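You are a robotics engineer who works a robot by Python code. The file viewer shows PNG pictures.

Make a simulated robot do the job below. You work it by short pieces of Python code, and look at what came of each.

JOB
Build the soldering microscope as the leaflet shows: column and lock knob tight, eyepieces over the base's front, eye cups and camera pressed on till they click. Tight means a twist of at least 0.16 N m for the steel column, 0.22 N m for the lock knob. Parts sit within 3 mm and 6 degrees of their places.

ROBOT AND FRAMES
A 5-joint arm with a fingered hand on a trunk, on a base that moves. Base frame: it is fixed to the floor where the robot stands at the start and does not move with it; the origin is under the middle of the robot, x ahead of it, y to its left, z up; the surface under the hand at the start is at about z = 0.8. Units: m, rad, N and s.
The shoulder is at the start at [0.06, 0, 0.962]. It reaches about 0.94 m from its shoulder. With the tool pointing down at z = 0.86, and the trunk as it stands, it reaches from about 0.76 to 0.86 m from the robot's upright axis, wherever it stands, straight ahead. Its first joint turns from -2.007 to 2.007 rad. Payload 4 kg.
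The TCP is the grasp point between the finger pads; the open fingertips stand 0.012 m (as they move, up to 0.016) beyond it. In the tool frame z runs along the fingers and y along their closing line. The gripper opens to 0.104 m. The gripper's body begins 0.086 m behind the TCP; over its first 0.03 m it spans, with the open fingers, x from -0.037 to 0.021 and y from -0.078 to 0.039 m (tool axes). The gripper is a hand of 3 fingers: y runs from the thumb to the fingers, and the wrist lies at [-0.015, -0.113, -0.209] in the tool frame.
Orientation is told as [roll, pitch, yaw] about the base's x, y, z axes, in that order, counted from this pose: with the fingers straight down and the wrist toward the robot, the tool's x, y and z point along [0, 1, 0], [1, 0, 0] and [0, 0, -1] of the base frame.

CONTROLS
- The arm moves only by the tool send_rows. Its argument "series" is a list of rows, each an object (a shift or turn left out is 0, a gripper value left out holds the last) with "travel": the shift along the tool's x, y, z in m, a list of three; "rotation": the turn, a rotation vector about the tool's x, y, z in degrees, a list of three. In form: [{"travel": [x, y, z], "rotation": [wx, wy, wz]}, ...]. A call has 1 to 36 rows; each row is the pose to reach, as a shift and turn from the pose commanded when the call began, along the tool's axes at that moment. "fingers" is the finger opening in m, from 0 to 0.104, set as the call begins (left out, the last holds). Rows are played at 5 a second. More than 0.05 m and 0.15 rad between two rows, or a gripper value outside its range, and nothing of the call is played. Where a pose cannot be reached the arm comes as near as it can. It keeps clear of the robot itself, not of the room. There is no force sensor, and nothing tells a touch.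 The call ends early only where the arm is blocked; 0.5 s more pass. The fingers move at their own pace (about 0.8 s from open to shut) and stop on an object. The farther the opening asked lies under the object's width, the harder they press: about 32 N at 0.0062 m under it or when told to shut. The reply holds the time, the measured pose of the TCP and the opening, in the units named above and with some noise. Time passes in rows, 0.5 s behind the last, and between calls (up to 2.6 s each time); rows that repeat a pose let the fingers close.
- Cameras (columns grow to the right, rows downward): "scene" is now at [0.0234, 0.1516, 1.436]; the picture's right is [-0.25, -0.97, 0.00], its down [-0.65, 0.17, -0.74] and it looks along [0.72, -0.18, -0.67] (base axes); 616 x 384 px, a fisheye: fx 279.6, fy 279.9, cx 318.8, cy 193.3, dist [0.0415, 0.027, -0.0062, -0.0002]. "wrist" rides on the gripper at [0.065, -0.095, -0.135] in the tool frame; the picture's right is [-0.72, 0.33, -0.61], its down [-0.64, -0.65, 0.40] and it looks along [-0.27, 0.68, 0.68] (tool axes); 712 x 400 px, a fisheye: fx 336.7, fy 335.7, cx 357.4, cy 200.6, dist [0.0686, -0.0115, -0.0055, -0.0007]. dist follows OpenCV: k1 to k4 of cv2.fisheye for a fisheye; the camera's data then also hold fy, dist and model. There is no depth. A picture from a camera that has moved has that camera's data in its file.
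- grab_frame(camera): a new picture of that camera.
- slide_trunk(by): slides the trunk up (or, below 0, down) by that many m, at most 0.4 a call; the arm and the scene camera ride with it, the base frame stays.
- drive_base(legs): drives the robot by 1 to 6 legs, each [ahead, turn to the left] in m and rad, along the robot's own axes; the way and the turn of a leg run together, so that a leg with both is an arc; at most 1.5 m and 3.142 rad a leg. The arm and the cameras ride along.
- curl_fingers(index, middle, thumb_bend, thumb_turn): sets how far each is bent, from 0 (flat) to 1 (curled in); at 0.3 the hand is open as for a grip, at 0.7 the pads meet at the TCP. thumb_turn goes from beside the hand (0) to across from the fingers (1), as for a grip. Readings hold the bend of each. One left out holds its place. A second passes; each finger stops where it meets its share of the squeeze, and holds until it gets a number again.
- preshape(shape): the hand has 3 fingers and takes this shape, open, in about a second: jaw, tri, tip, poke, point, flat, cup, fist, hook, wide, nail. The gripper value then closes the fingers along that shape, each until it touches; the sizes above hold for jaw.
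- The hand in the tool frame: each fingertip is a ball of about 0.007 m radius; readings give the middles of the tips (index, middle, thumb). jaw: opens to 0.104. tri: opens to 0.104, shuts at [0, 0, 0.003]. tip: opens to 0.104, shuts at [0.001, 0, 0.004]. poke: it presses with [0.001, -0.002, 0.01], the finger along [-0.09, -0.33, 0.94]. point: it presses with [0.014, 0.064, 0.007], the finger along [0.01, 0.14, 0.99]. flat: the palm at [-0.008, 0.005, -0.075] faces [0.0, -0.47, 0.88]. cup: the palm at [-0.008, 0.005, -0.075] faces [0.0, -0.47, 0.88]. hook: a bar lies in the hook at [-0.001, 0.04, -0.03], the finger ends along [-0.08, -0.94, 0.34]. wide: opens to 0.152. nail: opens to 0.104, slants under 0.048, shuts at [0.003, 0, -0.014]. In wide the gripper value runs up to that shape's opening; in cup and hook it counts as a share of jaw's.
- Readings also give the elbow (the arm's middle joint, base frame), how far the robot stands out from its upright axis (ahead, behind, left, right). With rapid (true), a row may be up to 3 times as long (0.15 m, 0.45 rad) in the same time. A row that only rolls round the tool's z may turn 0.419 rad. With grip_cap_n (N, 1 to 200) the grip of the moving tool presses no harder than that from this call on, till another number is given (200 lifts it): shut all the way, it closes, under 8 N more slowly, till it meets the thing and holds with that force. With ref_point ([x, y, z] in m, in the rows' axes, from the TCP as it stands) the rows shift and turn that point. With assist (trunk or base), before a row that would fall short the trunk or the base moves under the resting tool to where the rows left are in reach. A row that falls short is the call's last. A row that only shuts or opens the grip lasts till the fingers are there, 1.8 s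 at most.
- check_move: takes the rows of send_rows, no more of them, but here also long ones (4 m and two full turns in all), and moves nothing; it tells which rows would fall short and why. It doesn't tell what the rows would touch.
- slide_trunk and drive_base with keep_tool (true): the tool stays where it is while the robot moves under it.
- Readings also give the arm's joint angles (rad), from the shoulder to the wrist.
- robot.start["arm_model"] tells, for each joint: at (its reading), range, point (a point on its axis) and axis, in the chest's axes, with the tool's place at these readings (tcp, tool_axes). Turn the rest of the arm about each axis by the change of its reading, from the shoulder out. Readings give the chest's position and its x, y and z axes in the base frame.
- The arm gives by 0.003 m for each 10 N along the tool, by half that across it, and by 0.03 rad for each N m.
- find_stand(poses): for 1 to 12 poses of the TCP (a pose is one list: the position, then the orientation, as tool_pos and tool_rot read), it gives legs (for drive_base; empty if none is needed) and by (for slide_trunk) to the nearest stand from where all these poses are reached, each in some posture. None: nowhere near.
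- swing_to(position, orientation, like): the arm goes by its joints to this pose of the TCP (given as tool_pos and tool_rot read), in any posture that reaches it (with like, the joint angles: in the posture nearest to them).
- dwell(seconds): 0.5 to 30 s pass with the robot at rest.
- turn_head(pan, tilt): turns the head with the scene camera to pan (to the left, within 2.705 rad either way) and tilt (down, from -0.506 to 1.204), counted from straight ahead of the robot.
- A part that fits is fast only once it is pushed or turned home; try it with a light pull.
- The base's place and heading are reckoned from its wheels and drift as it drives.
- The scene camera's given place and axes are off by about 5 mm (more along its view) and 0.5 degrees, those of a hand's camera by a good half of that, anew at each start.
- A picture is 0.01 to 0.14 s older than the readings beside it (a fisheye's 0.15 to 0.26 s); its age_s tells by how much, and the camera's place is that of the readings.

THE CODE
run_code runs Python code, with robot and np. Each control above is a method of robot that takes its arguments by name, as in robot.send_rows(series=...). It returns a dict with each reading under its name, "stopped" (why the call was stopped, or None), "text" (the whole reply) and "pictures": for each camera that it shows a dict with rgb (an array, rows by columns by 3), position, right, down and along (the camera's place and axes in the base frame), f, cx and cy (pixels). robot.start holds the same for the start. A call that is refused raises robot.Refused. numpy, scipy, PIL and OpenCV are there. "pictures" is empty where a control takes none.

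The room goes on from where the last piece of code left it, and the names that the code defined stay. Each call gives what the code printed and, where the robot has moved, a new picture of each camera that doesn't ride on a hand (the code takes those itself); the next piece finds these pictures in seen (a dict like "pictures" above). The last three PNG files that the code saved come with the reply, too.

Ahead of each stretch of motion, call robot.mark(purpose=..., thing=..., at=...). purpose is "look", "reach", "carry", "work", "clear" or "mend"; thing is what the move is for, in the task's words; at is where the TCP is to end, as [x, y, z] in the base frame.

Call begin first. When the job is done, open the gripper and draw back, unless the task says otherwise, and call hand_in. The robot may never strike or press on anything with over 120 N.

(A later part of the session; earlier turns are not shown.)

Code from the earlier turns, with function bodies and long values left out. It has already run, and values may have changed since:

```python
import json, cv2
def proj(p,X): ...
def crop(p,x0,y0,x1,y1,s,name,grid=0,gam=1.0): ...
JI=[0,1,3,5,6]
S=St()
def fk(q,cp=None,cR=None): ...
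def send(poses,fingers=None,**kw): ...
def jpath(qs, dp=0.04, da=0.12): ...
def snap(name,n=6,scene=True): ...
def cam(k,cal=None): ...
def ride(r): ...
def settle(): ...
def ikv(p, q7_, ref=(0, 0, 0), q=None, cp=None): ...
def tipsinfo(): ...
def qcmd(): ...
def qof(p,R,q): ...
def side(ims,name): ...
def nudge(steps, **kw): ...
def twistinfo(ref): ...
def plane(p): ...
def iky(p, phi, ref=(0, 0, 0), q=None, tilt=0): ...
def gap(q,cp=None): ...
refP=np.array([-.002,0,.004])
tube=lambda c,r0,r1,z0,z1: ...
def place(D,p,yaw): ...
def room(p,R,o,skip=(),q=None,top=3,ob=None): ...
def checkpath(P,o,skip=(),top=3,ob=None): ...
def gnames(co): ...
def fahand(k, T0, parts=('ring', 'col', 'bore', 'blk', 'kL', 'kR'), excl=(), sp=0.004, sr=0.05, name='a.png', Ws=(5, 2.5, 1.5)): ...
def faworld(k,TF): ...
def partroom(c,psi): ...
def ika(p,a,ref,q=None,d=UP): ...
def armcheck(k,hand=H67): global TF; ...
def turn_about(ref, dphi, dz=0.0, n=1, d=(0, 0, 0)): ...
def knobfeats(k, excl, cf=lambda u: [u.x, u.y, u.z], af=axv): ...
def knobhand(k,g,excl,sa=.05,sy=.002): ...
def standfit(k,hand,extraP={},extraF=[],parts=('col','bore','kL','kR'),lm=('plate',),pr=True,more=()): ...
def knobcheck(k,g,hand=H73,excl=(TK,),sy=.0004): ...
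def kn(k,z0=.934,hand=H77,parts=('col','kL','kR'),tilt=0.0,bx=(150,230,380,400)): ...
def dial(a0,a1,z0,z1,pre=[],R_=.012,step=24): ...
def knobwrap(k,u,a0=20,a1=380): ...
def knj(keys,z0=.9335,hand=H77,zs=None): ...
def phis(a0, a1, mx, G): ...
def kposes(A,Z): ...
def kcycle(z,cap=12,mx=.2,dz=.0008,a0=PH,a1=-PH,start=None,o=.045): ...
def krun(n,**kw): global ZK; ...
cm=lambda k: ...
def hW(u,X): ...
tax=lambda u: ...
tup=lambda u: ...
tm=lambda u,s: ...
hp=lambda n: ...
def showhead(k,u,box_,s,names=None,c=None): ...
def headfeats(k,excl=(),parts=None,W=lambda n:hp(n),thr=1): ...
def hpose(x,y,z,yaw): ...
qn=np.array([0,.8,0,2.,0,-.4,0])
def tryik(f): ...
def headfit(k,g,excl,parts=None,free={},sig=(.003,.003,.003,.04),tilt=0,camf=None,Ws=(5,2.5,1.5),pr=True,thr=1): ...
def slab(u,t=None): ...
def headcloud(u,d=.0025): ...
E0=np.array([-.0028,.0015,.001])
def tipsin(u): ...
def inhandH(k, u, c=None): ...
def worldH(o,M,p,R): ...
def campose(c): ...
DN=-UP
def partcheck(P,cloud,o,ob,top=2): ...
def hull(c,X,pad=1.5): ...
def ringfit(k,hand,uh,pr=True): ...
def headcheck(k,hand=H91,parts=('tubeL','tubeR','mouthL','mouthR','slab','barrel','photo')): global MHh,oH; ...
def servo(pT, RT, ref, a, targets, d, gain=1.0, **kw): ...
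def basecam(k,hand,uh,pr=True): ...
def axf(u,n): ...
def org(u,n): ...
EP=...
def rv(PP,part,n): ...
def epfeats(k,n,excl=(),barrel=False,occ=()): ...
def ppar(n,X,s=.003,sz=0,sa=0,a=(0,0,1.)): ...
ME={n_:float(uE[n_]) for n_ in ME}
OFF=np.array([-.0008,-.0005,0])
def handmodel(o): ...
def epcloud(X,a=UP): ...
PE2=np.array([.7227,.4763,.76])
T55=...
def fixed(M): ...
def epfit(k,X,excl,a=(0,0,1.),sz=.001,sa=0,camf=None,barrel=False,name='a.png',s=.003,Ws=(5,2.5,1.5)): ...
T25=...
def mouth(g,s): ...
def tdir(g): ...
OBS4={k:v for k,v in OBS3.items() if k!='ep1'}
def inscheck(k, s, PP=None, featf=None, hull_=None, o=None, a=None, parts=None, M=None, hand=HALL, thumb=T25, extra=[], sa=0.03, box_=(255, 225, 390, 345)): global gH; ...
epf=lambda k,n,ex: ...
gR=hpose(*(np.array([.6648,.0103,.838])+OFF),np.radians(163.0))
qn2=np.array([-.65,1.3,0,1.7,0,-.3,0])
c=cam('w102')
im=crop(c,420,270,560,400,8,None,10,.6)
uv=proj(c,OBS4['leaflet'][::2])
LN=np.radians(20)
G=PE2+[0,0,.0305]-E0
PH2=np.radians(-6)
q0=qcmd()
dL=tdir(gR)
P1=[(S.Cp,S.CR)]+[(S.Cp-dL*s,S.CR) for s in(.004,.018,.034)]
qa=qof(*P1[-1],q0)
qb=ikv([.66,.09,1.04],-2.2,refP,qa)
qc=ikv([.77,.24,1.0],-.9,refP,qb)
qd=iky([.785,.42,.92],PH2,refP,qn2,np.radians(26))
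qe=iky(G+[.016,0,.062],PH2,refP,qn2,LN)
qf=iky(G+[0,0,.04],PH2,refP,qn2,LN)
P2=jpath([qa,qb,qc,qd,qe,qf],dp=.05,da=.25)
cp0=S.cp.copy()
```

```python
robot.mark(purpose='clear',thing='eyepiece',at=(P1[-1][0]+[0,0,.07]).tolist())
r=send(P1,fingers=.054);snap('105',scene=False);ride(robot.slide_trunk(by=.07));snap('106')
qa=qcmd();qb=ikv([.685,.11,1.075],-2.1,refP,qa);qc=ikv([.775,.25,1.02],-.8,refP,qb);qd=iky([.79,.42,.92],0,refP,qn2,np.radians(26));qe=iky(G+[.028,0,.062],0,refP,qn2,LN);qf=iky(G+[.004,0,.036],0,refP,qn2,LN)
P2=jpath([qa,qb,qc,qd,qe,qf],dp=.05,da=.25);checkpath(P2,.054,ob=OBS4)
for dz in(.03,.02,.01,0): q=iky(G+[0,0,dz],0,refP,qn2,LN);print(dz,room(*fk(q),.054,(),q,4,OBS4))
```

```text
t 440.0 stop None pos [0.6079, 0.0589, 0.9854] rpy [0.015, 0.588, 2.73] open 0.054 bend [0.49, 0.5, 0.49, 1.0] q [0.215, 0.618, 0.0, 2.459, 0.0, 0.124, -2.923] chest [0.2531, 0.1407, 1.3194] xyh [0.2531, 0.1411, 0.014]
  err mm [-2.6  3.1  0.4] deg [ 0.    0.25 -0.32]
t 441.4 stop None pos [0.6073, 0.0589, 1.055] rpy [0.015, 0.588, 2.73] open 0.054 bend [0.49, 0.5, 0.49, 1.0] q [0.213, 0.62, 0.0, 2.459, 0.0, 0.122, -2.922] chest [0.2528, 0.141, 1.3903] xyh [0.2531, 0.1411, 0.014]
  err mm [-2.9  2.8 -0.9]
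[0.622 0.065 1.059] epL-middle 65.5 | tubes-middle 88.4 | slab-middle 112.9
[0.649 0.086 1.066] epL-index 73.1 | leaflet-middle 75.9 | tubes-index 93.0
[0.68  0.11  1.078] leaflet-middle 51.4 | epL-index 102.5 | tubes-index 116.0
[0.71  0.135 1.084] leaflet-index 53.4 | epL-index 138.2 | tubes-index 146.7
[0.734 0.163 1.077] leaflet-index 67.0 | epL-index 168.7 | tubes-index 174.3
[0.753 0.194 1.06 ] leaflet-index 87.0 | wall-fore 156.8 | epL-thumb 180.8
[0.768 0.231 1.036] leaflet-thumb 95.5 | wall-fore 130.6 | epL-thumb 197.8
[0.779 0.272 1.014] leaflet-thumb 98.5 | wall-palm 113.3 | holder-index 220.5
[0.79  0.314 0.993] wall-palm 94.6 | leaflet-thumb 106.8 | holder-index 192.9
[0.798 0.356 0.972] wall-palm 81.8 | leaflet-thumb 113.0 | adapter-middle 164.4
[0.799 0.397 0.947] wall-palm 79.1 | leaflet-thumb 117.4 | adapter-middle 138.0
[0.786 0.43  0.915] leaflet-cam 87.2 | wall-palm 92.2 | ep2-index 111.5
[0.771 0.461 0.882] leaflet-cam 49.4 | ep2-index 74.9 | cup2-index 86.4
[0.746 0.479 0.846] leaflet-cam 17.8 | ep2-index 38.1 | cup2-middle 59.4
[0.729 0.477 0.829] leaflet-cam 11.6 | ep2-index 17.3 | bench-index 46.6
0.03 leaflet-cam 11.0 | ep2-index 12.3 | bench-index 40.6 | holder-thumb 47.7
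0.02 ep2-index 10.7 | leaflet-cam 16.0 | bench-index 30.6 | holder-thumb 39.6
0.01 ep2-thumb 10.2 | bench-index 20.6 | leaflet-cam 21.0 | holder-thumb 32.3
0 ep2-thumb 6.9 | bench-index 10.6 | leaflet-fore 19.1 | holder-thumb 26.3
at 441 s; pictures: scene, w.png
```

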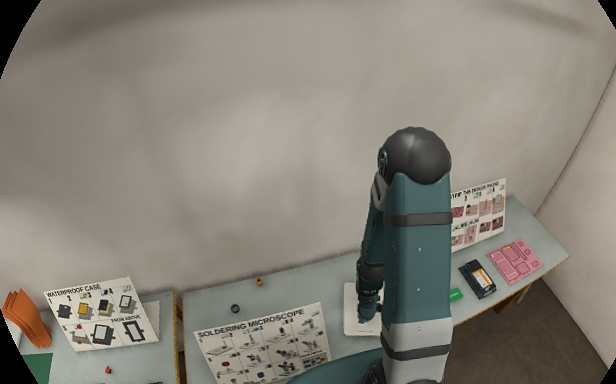

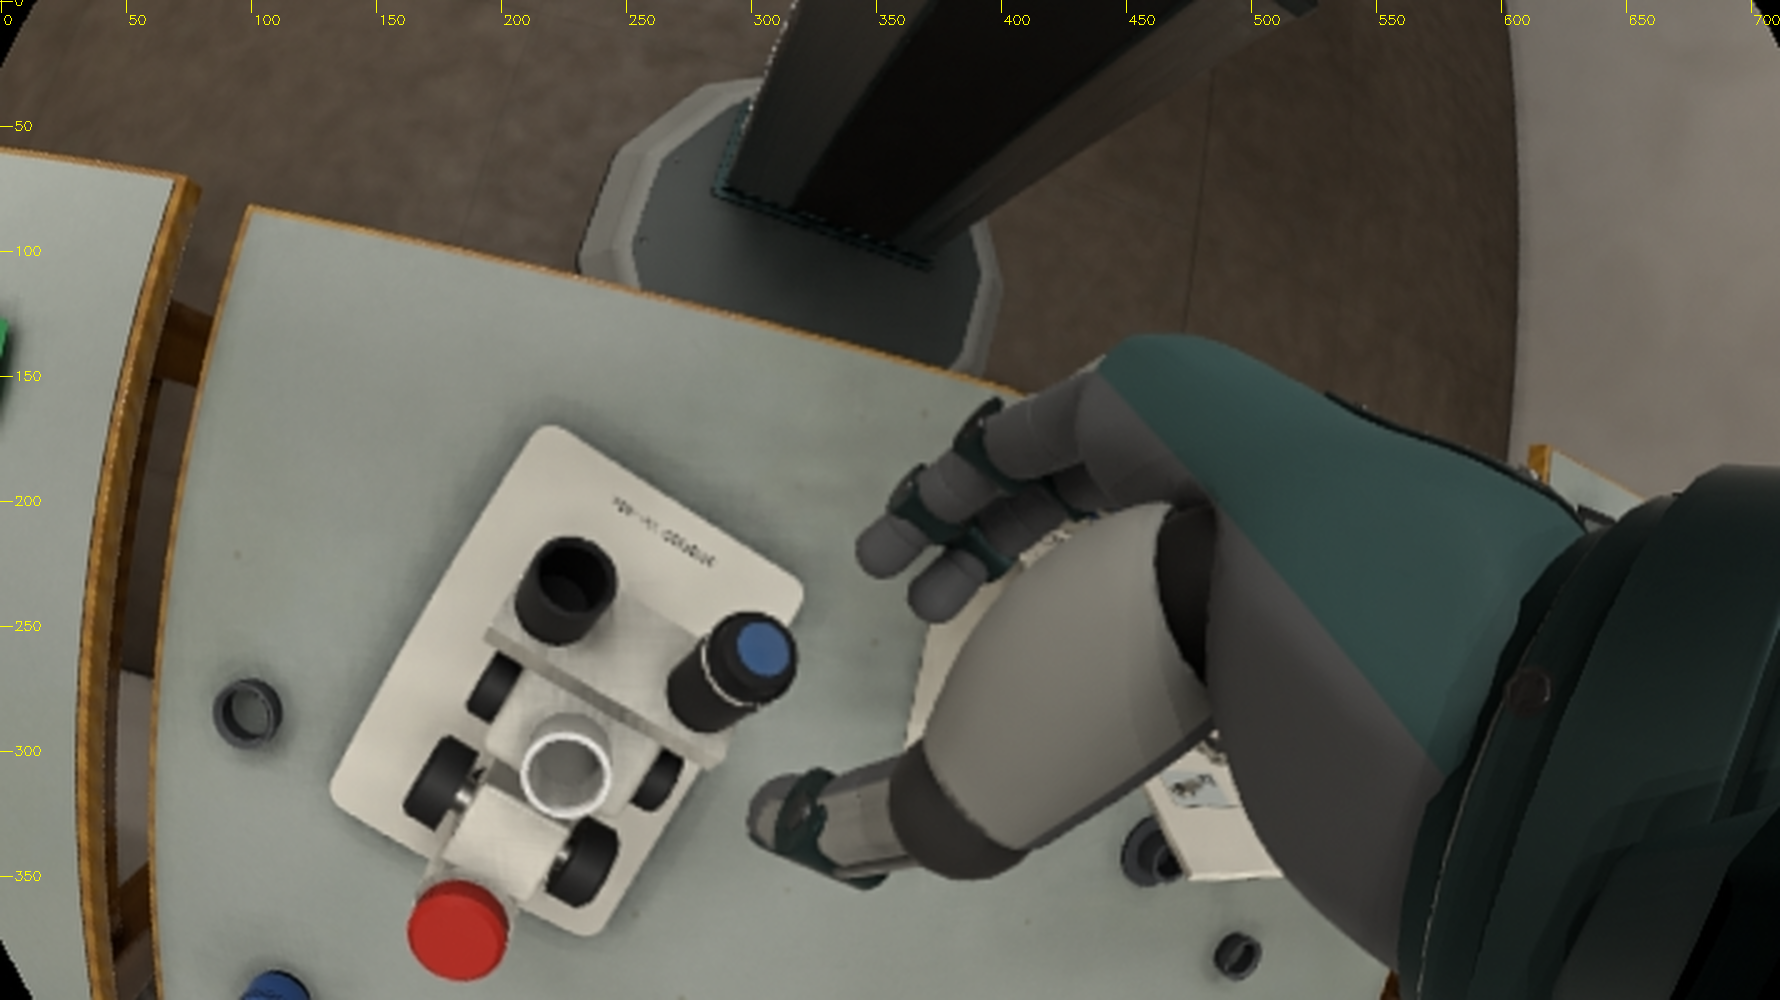

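```python
qe=iky(G+[.036,0,.056],0,refP,qn2,LN);qf=iky(G+[.011,0,.031],0,refP,qn2,LN)
P2=jpath([qa,qb,qc,qd,qe,qf],dp=.045,da=.25);checkpath(P2[-5:],.054,ob=OBS4)
robot.mark(purpose='reach',thing='eyepiece',at=G.tolist())
r=send(P2,rapid=True);settle();snap('107');twistinfo(refP);print(gap(S.q))
```

```text
[0.793 0.411 0.935] wall-palm 84.5 | leaflet-cam 106.7 | adapter-middle 130.8
[0.786 0.44  0.904] leaflet-cam 78.3 | wall-palm 94.0 | ep2-index 101.4
[0.775 0.466 0.872] leaflet-cam 48.9 | ep2-thumb 71.5 | cup2-index 74.6
[0.752 0.479 0.839] leaflet-cam 27.1 | ep2-thumb 33.7 | cup2-index 50.3
[0.736 0.477 0.824] leaflet-cam 20.4 | ep2-index 20.4 | bench-index 41.6
t 445.7 stop None pos [0.7351, 0.4795, 0.8239] rpy [-0.008, 0.349, 0.665] open 0.054 bend [0.49, 0.5, 0.49, 1.0] q [-0.637, 1.503, 0.0, 1.267, 0.0, 0.079, -0.021] chest [0.2527, 0.1412, 1.3903] xyh [0.2531, 0.1411, 0.014]
  err mm [-1.2  2.3 -0.3] deg [ 0.01  0.   -0.06]
ref [0.735  0.4761 0.8199] err mm [-1.5  1.3 -0.6] rot err mrad [-0.2  2.6  0.5] dq7 0.0057
t 446.2 bend [0.49, 0.5, 0.49, 1.0] open 0.054 tips [[0.0069, 0.0337, 0.0038], [-0.0114, 0.0338, 0.0027], [0.0002, -0.0344, 0.0025]] h [ 0.0246  0.0254 -0.029 ] v [ 0.0233  0.0225 -0.0187]
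joint [0.7141 0.4478 1.0592] fore 0.0802 neck 0.0786
at 446 s; pictures: scene, w.png
```

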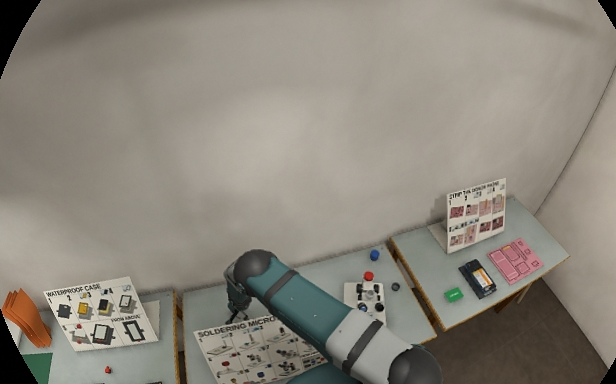

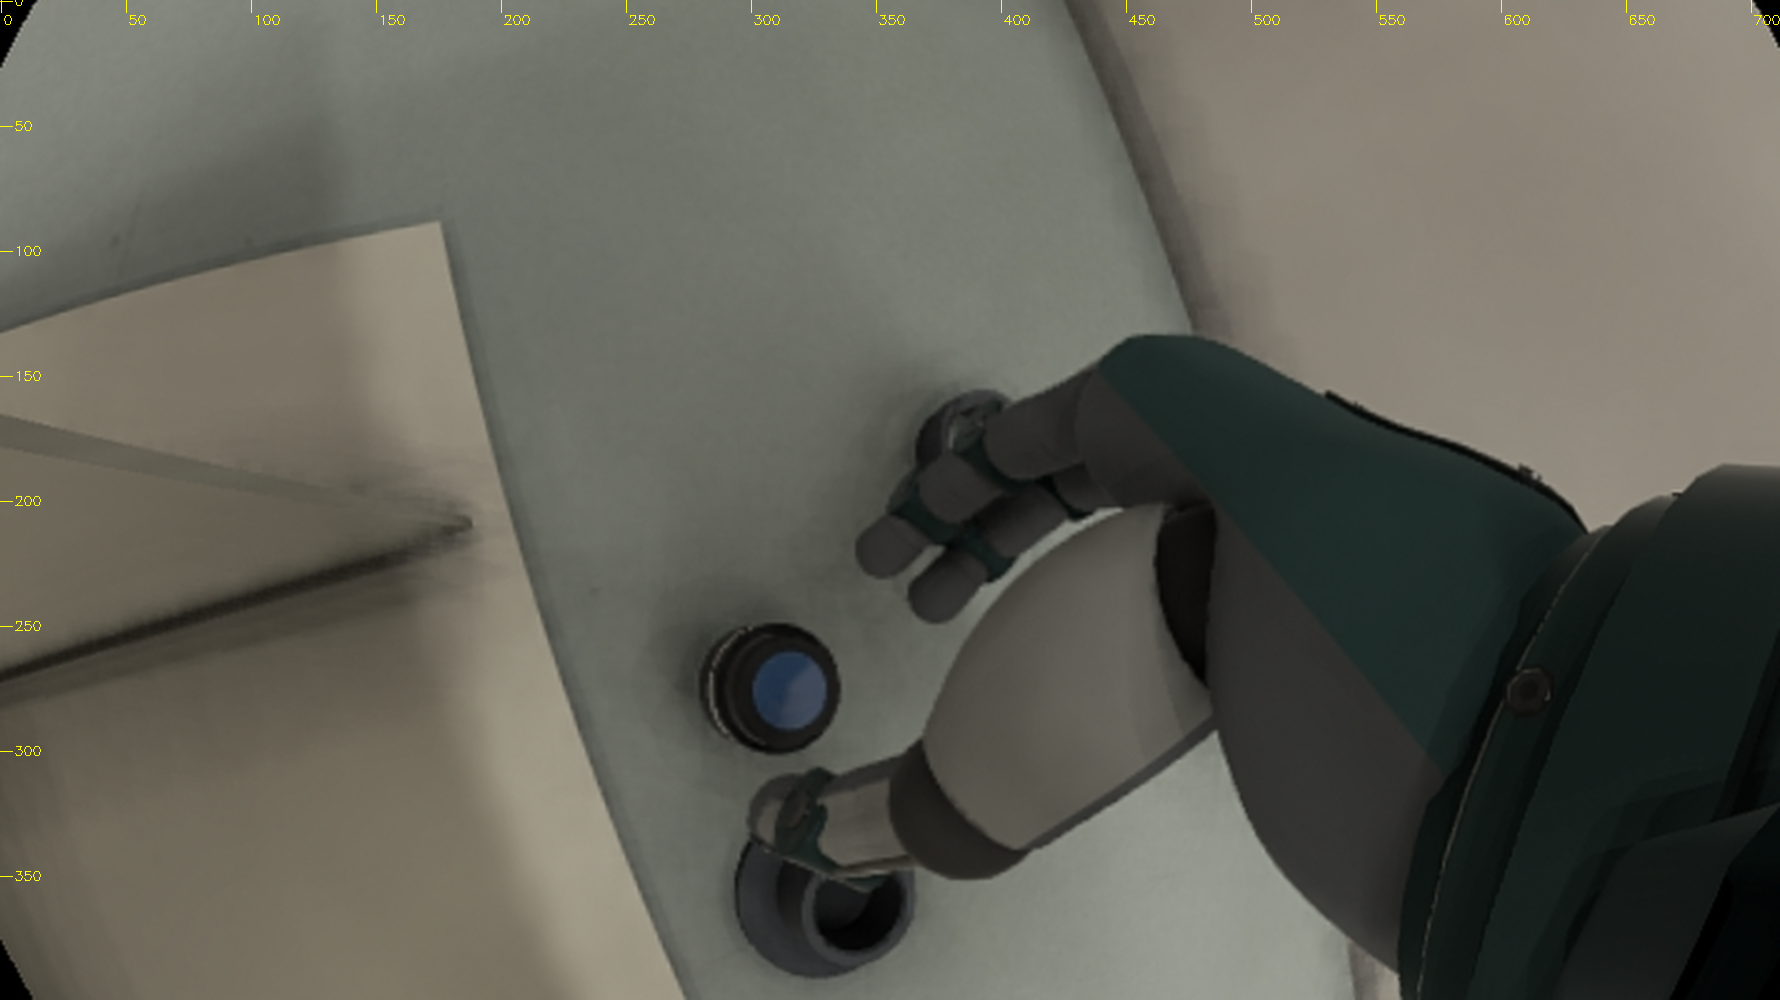

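```python
X,a=epfit('w107',PE2,[T55],sz=.001);pT,RT=campose(cam('w107'));refG=np.array([-.002,-.001,.0035]);d=X+[0,0,.031]-(pT+RT@refG);print(X,d)
r=nudge([d*[s,s,sz] for s,sz in((.5,.25),(.9,.55),(1,.8),(1,.95),(1,1))],ref=refP,fingers=.05);settle();snap('108',scene=False);print(gap(S.q))
X,a=epfit('w108',X,[T55],name='b.png');pT,RT=campose(cam('w108'));print('grip point in tool',(X+[0,0,.031]-pT)@RT)
def tipsrel(X,pT,RT):
    T=pT+np.array(S.r['fingertips'])@RT.T-X;print('tips: radius mm',(np.linalg.norm(T[:,:2],axis=1)*1e3).round(1),'height mm',(T[:,2]*1e3).round(1))
tipsrel(X,pT,RT)
```

```text
Ax=0.7239(0.1)  Ay=0.4761(0.1)  Az=0.7598(0.4)
  fit: w107:99/0.20 w107:0/0.00 w107:78/0.13
[0.7239 0.4761 0.7598] [-0.0105  0.0005 -0.0299]
t 447.5 stop None pos [0.7241, 0.4792, 0.7946] rpy [-0.005, 0.351, 0.675] open 0.0496 bend [0.51, 0.51, 0.5, 1.0] q [-0.649, 1.578, 0.0, 1.21, 0.0, 0.059, -0.017] chest [0.2527, 0.1412, 1.3903] xyh [0.2531, 0.1411, 0.014]
  err mm [-1.7  1.4  0.2] deg [ 0.06  0.19 -0.3 ]
joint [0.7043 0.4479 1.0308] fore 0.0603 neck 0.0629
Ax=0.7237(0.2)  Ay=0.4766(0.1)  Az=0.7586(0.3)
  fit: w108:89/0.16 w108:0/0.00 w108:80/0.19
grip point in tool [-0.0022 -0.0004  0.0042]
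tips: radius mm [31.7 31.8 28.9] height mm [19.6 21.2 43.2]
at 448 s; pictures: scene, a.png, w.png, b.png
```

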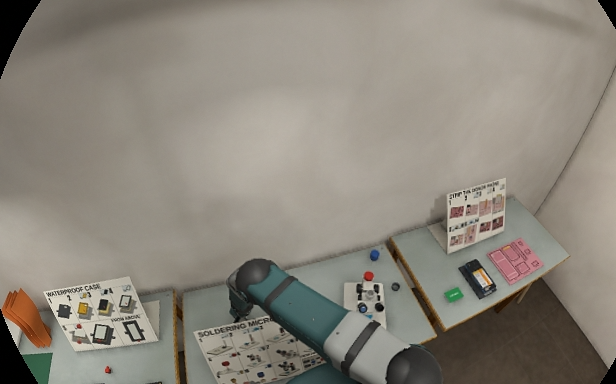

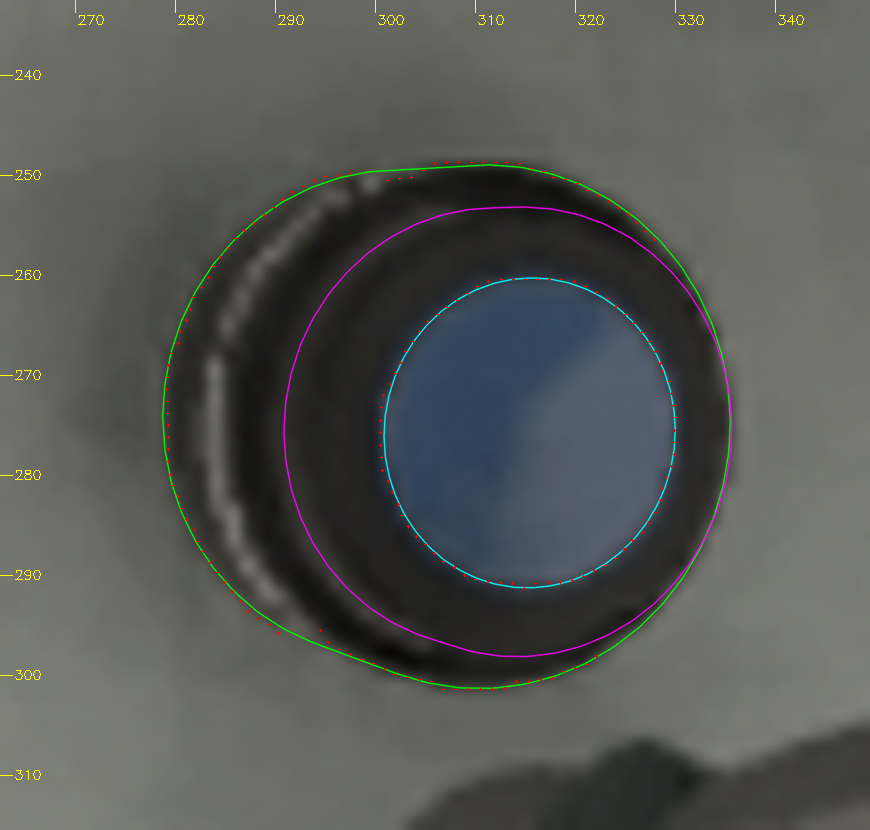

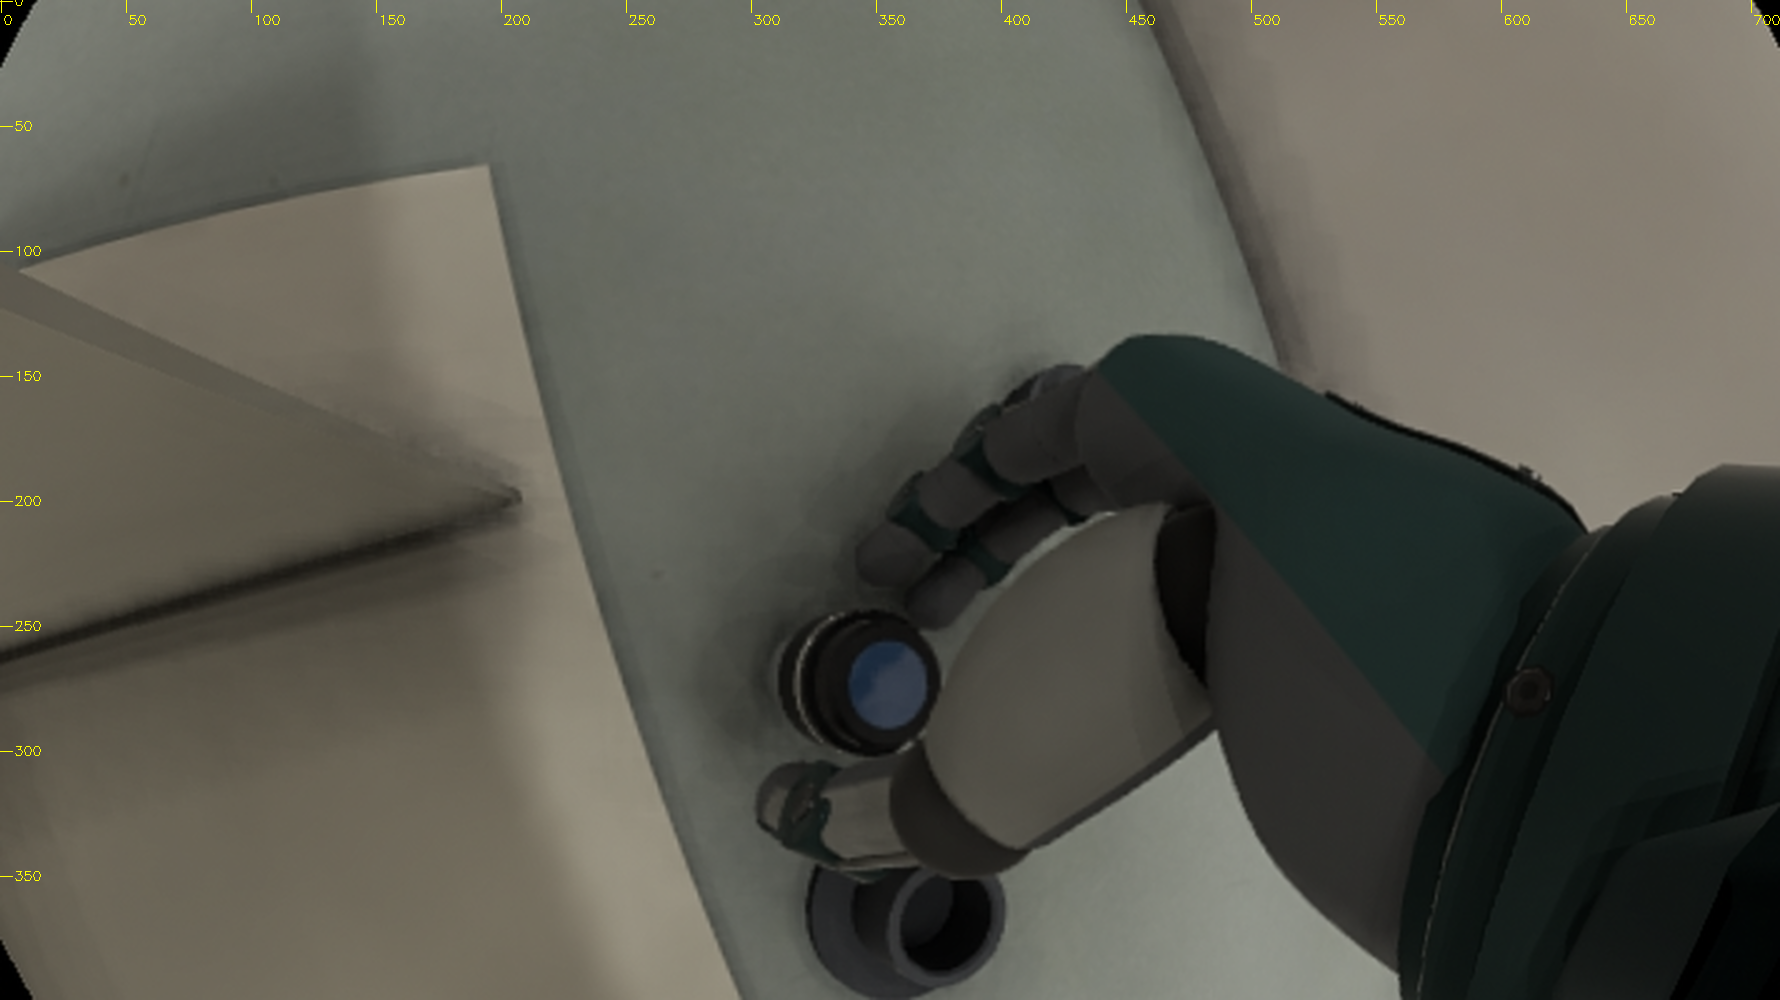

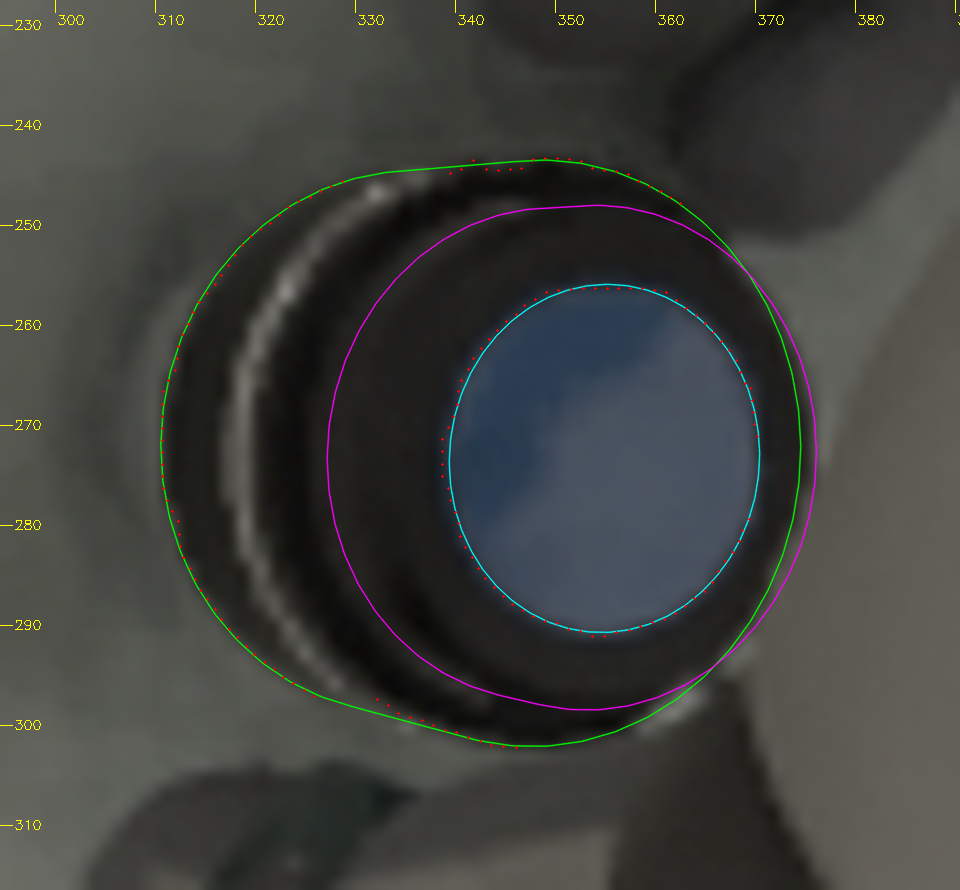

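```python
pa=plane(X);ea2=np.array([np.cos(pa),np.sin(pa),0]);d=-ea2*.0012+[0,0,-.001]
robot.mark(purpose='carry',thing='eyepiece',at=[.60,-.005,.96])
r=nudge([d]*4,ref=refP,fingers=0,grip_cap_n=6);tipsinfo();snap('109',scene=False)
pT,RT=campose(cam('w109'));X1,a1=epfit('w109',X,[T25],sz=.001,sa=.1,name='a.png');tipsrel(X1,pT,RT)
```

```text
t 449.2 stop None pos [0.7217, 0.4788, 0.7933] rpy [-0.005, 0.351, 0.675] open 0.03 bend [0.6, 0.6, 0.57, 1.0] q [-0.649, 1.58, 0.0, 1.213, 0.0, 0.054, -0.016] chest [0.2527, 0.1412, 1.3903] xyh [0.2531, 0.1411, 0.014]
  err mm [-3.1  1.8 -0.1] deg [ 0.06  0.19 -0.29]
t 449.2 bend [0.6, 0.6, 0.57, 1.0] open 0.03 tips [[0.006, 0.0212, 0.0042], [-0.0107, 0.0201, 0.0041], [0.0, -0.0252, 0.0027]] h [ 0.0144  0.0136 -0.0217] v [ 0.0161  0.0154 -0.013 ]
Ax=0.7220(0.3)  Ay=0.4749(0.3)  Az=0.7588(0.7)  Aa=-0.0110(7.1)  Ab=0.0092(7.8)
  fit: w109:45/0.17 w109:0/0.00 w109:52/0.14
tips: radius mm [22.7 20.8 22.8] height mm [22.6 23.2 40.1]
at 449 s; pictures: scene, w.png, a.png
```

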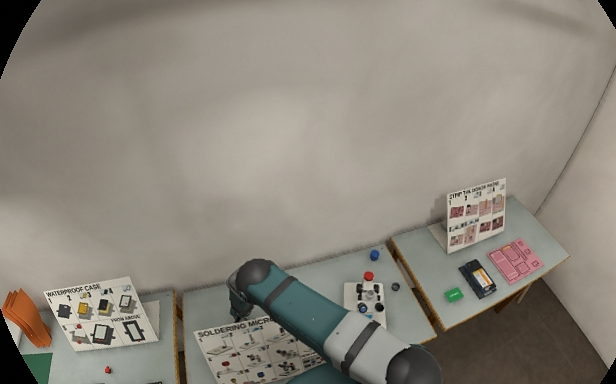

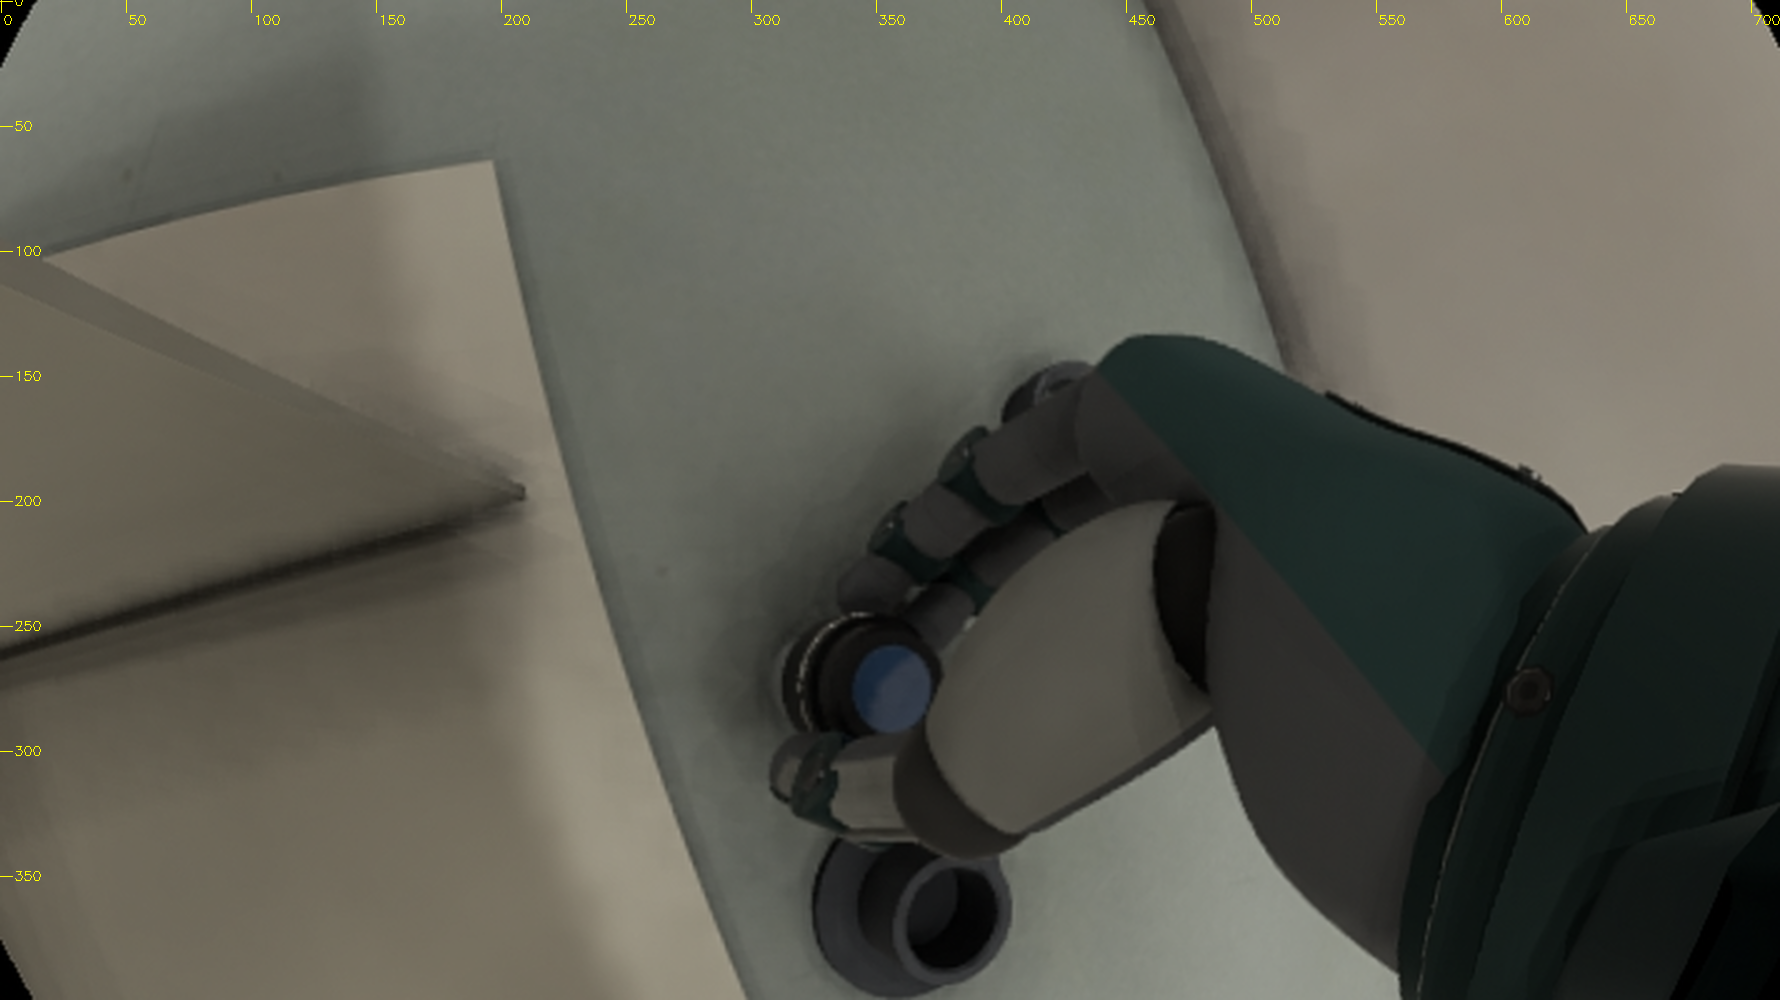

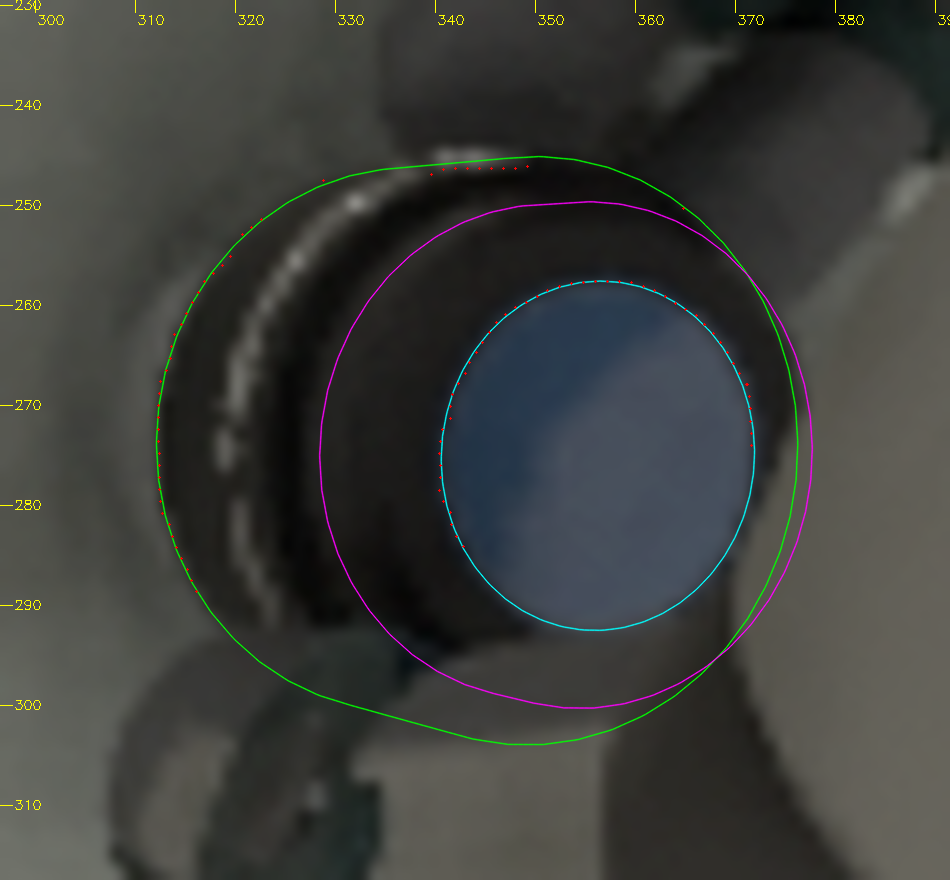

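```python
r=nudge([[0,0,.001],[.002,0,.006],[.008,0,.014],[.014,0,.02]],ref=refP,fingers=0,grip_cap_n=11);settle();snap('110',scene=False);tipsinfo()
T30=[(306,305),(315,293),(335,290),(366,290),(371,272),(380,250),(420,205),(712,170),(712,400),(560,400),(482,292),(410,340),(385,345),(350,337),(322,328),(307,318)]
o_,a_=(X1-pT)@RT,-(a1@RT);print(o_,a_);pT,RT=campose(cam('w110'));X,a=epfit('w110',pT+RT@o_,[T30],a=-(RT@a_),sz=.002,sa=.1,name='a.png');oE=(X-pT)@RT;aE=-(a@RT);print('tip in hand',oE,'axis',aE)
```

```text
t 450.5 stop None pos [0.7381, 0.4781, 0.8128] rpy [-0.008, 0.351, 0.667] open 0.0239 bend [0.64, 0.61, 0.6, 1.0] q [-0.634, 1.532, 0.0, 1.23, 0.0, 0.082, -0.024] chest [0.2528, 0.1412, 1.3903] xyh [0.2531, 0.1411, 0.014]
  err mm [-0.8  1.1 -0.6] deg [-0.06  0.09  0.24]
t 451.0 bend [0.64, 0.61, 0.6, 1.0] open 0.0239 tips [[0.0058, 0.0161, 0.0042], [-0.0108, 0.0187, 0.0045], [0.0008, -0.0203, 0.0025]] h [ 0.0103  0.0122 -0.0177] v [ 0.013   0.0148 -0.0102]
[-0.0035  0.0097  0.0326] [-0.0096  0.3481  0.9373]
Ax=0.7327(0.5)  Ay=0.4678(0.4)  Az=0.7790(1.4)  Aa=0.2041(22.1)  Ab=0.1087(8.3)
  fit: w110:41/0.17 w110:0/0.00 w110:26/0.12
tip in hand [-0.0057  0.0029  0.0355] axis [0.0463 0.1249 0.9911]
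at 451 s; pictures: scene, w.png, a.png
```

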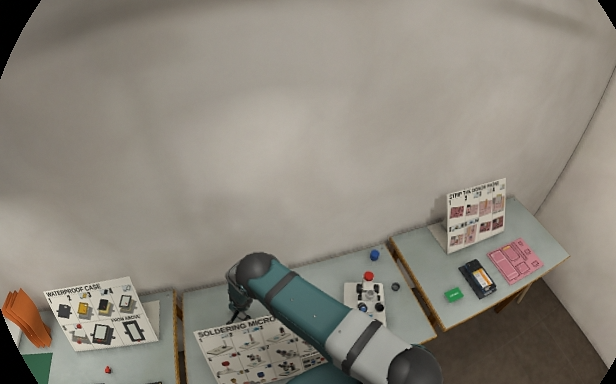

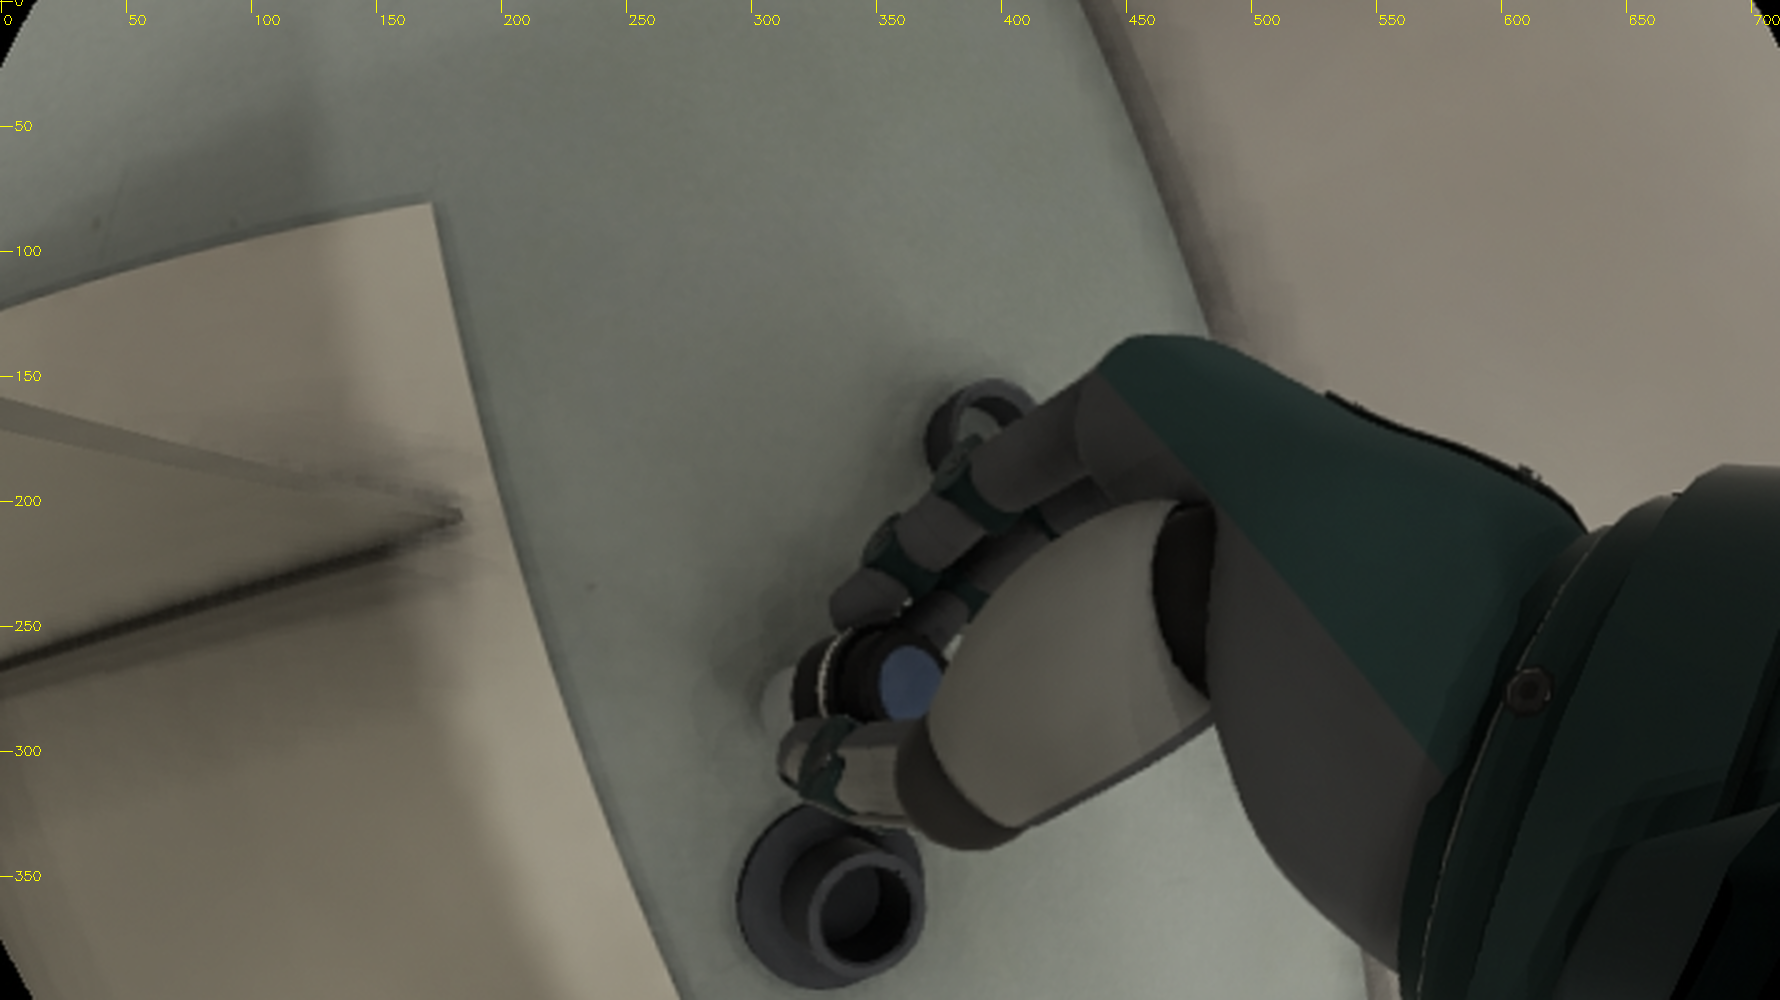

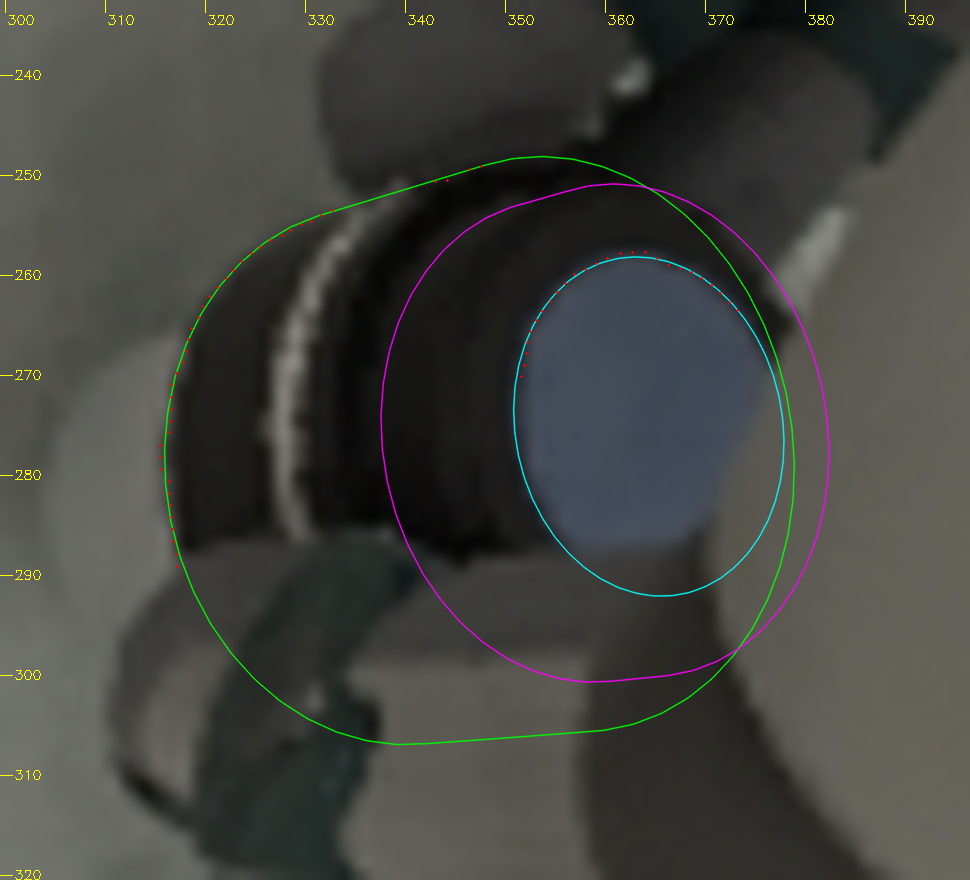

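```python
import inspect, time
w=snap('111');print(S.p,S.q.round(3));tipsinfo() if 'tipsinfo' in globals() else None
crop(w,230,190,420,380,5,'a.png',10)
print(EP.keys()); print(ME)
```

```text
[0.738  0.4782 0.8129] [-0.634  1.532  0.     1.23   0.     0.082 -0.024]
t 451.0 bend [0.64, 0.61, 0.6, 1.0] open 0.0239 tips [[0.0058, 0.0161, 0.0042], [-0.0108, 0.0187, 0.0045], [0.0008, -0.0203, 0.0025]] h [ 0.0103  0.0122 -0.0177] v [ 0.013   0.0148 -0.0102]
dict_keys(['barrel', 'body', 'neck', 'lens', 'black', 'band'])
{'eRb': 0.0113, 'eZ0': 0.0225, 'eR': 0.015744259871203, 'eZ1': 0.040260336527888005, 'eRn': 0.013150369220679914, 'eH': 0.04624375826745109, 'eRl': 0.009016101306423616, 'eZw': 0.029, 'eC': 0.0010482464401400078}
at 451 s; pictures: w.png, a.png
```

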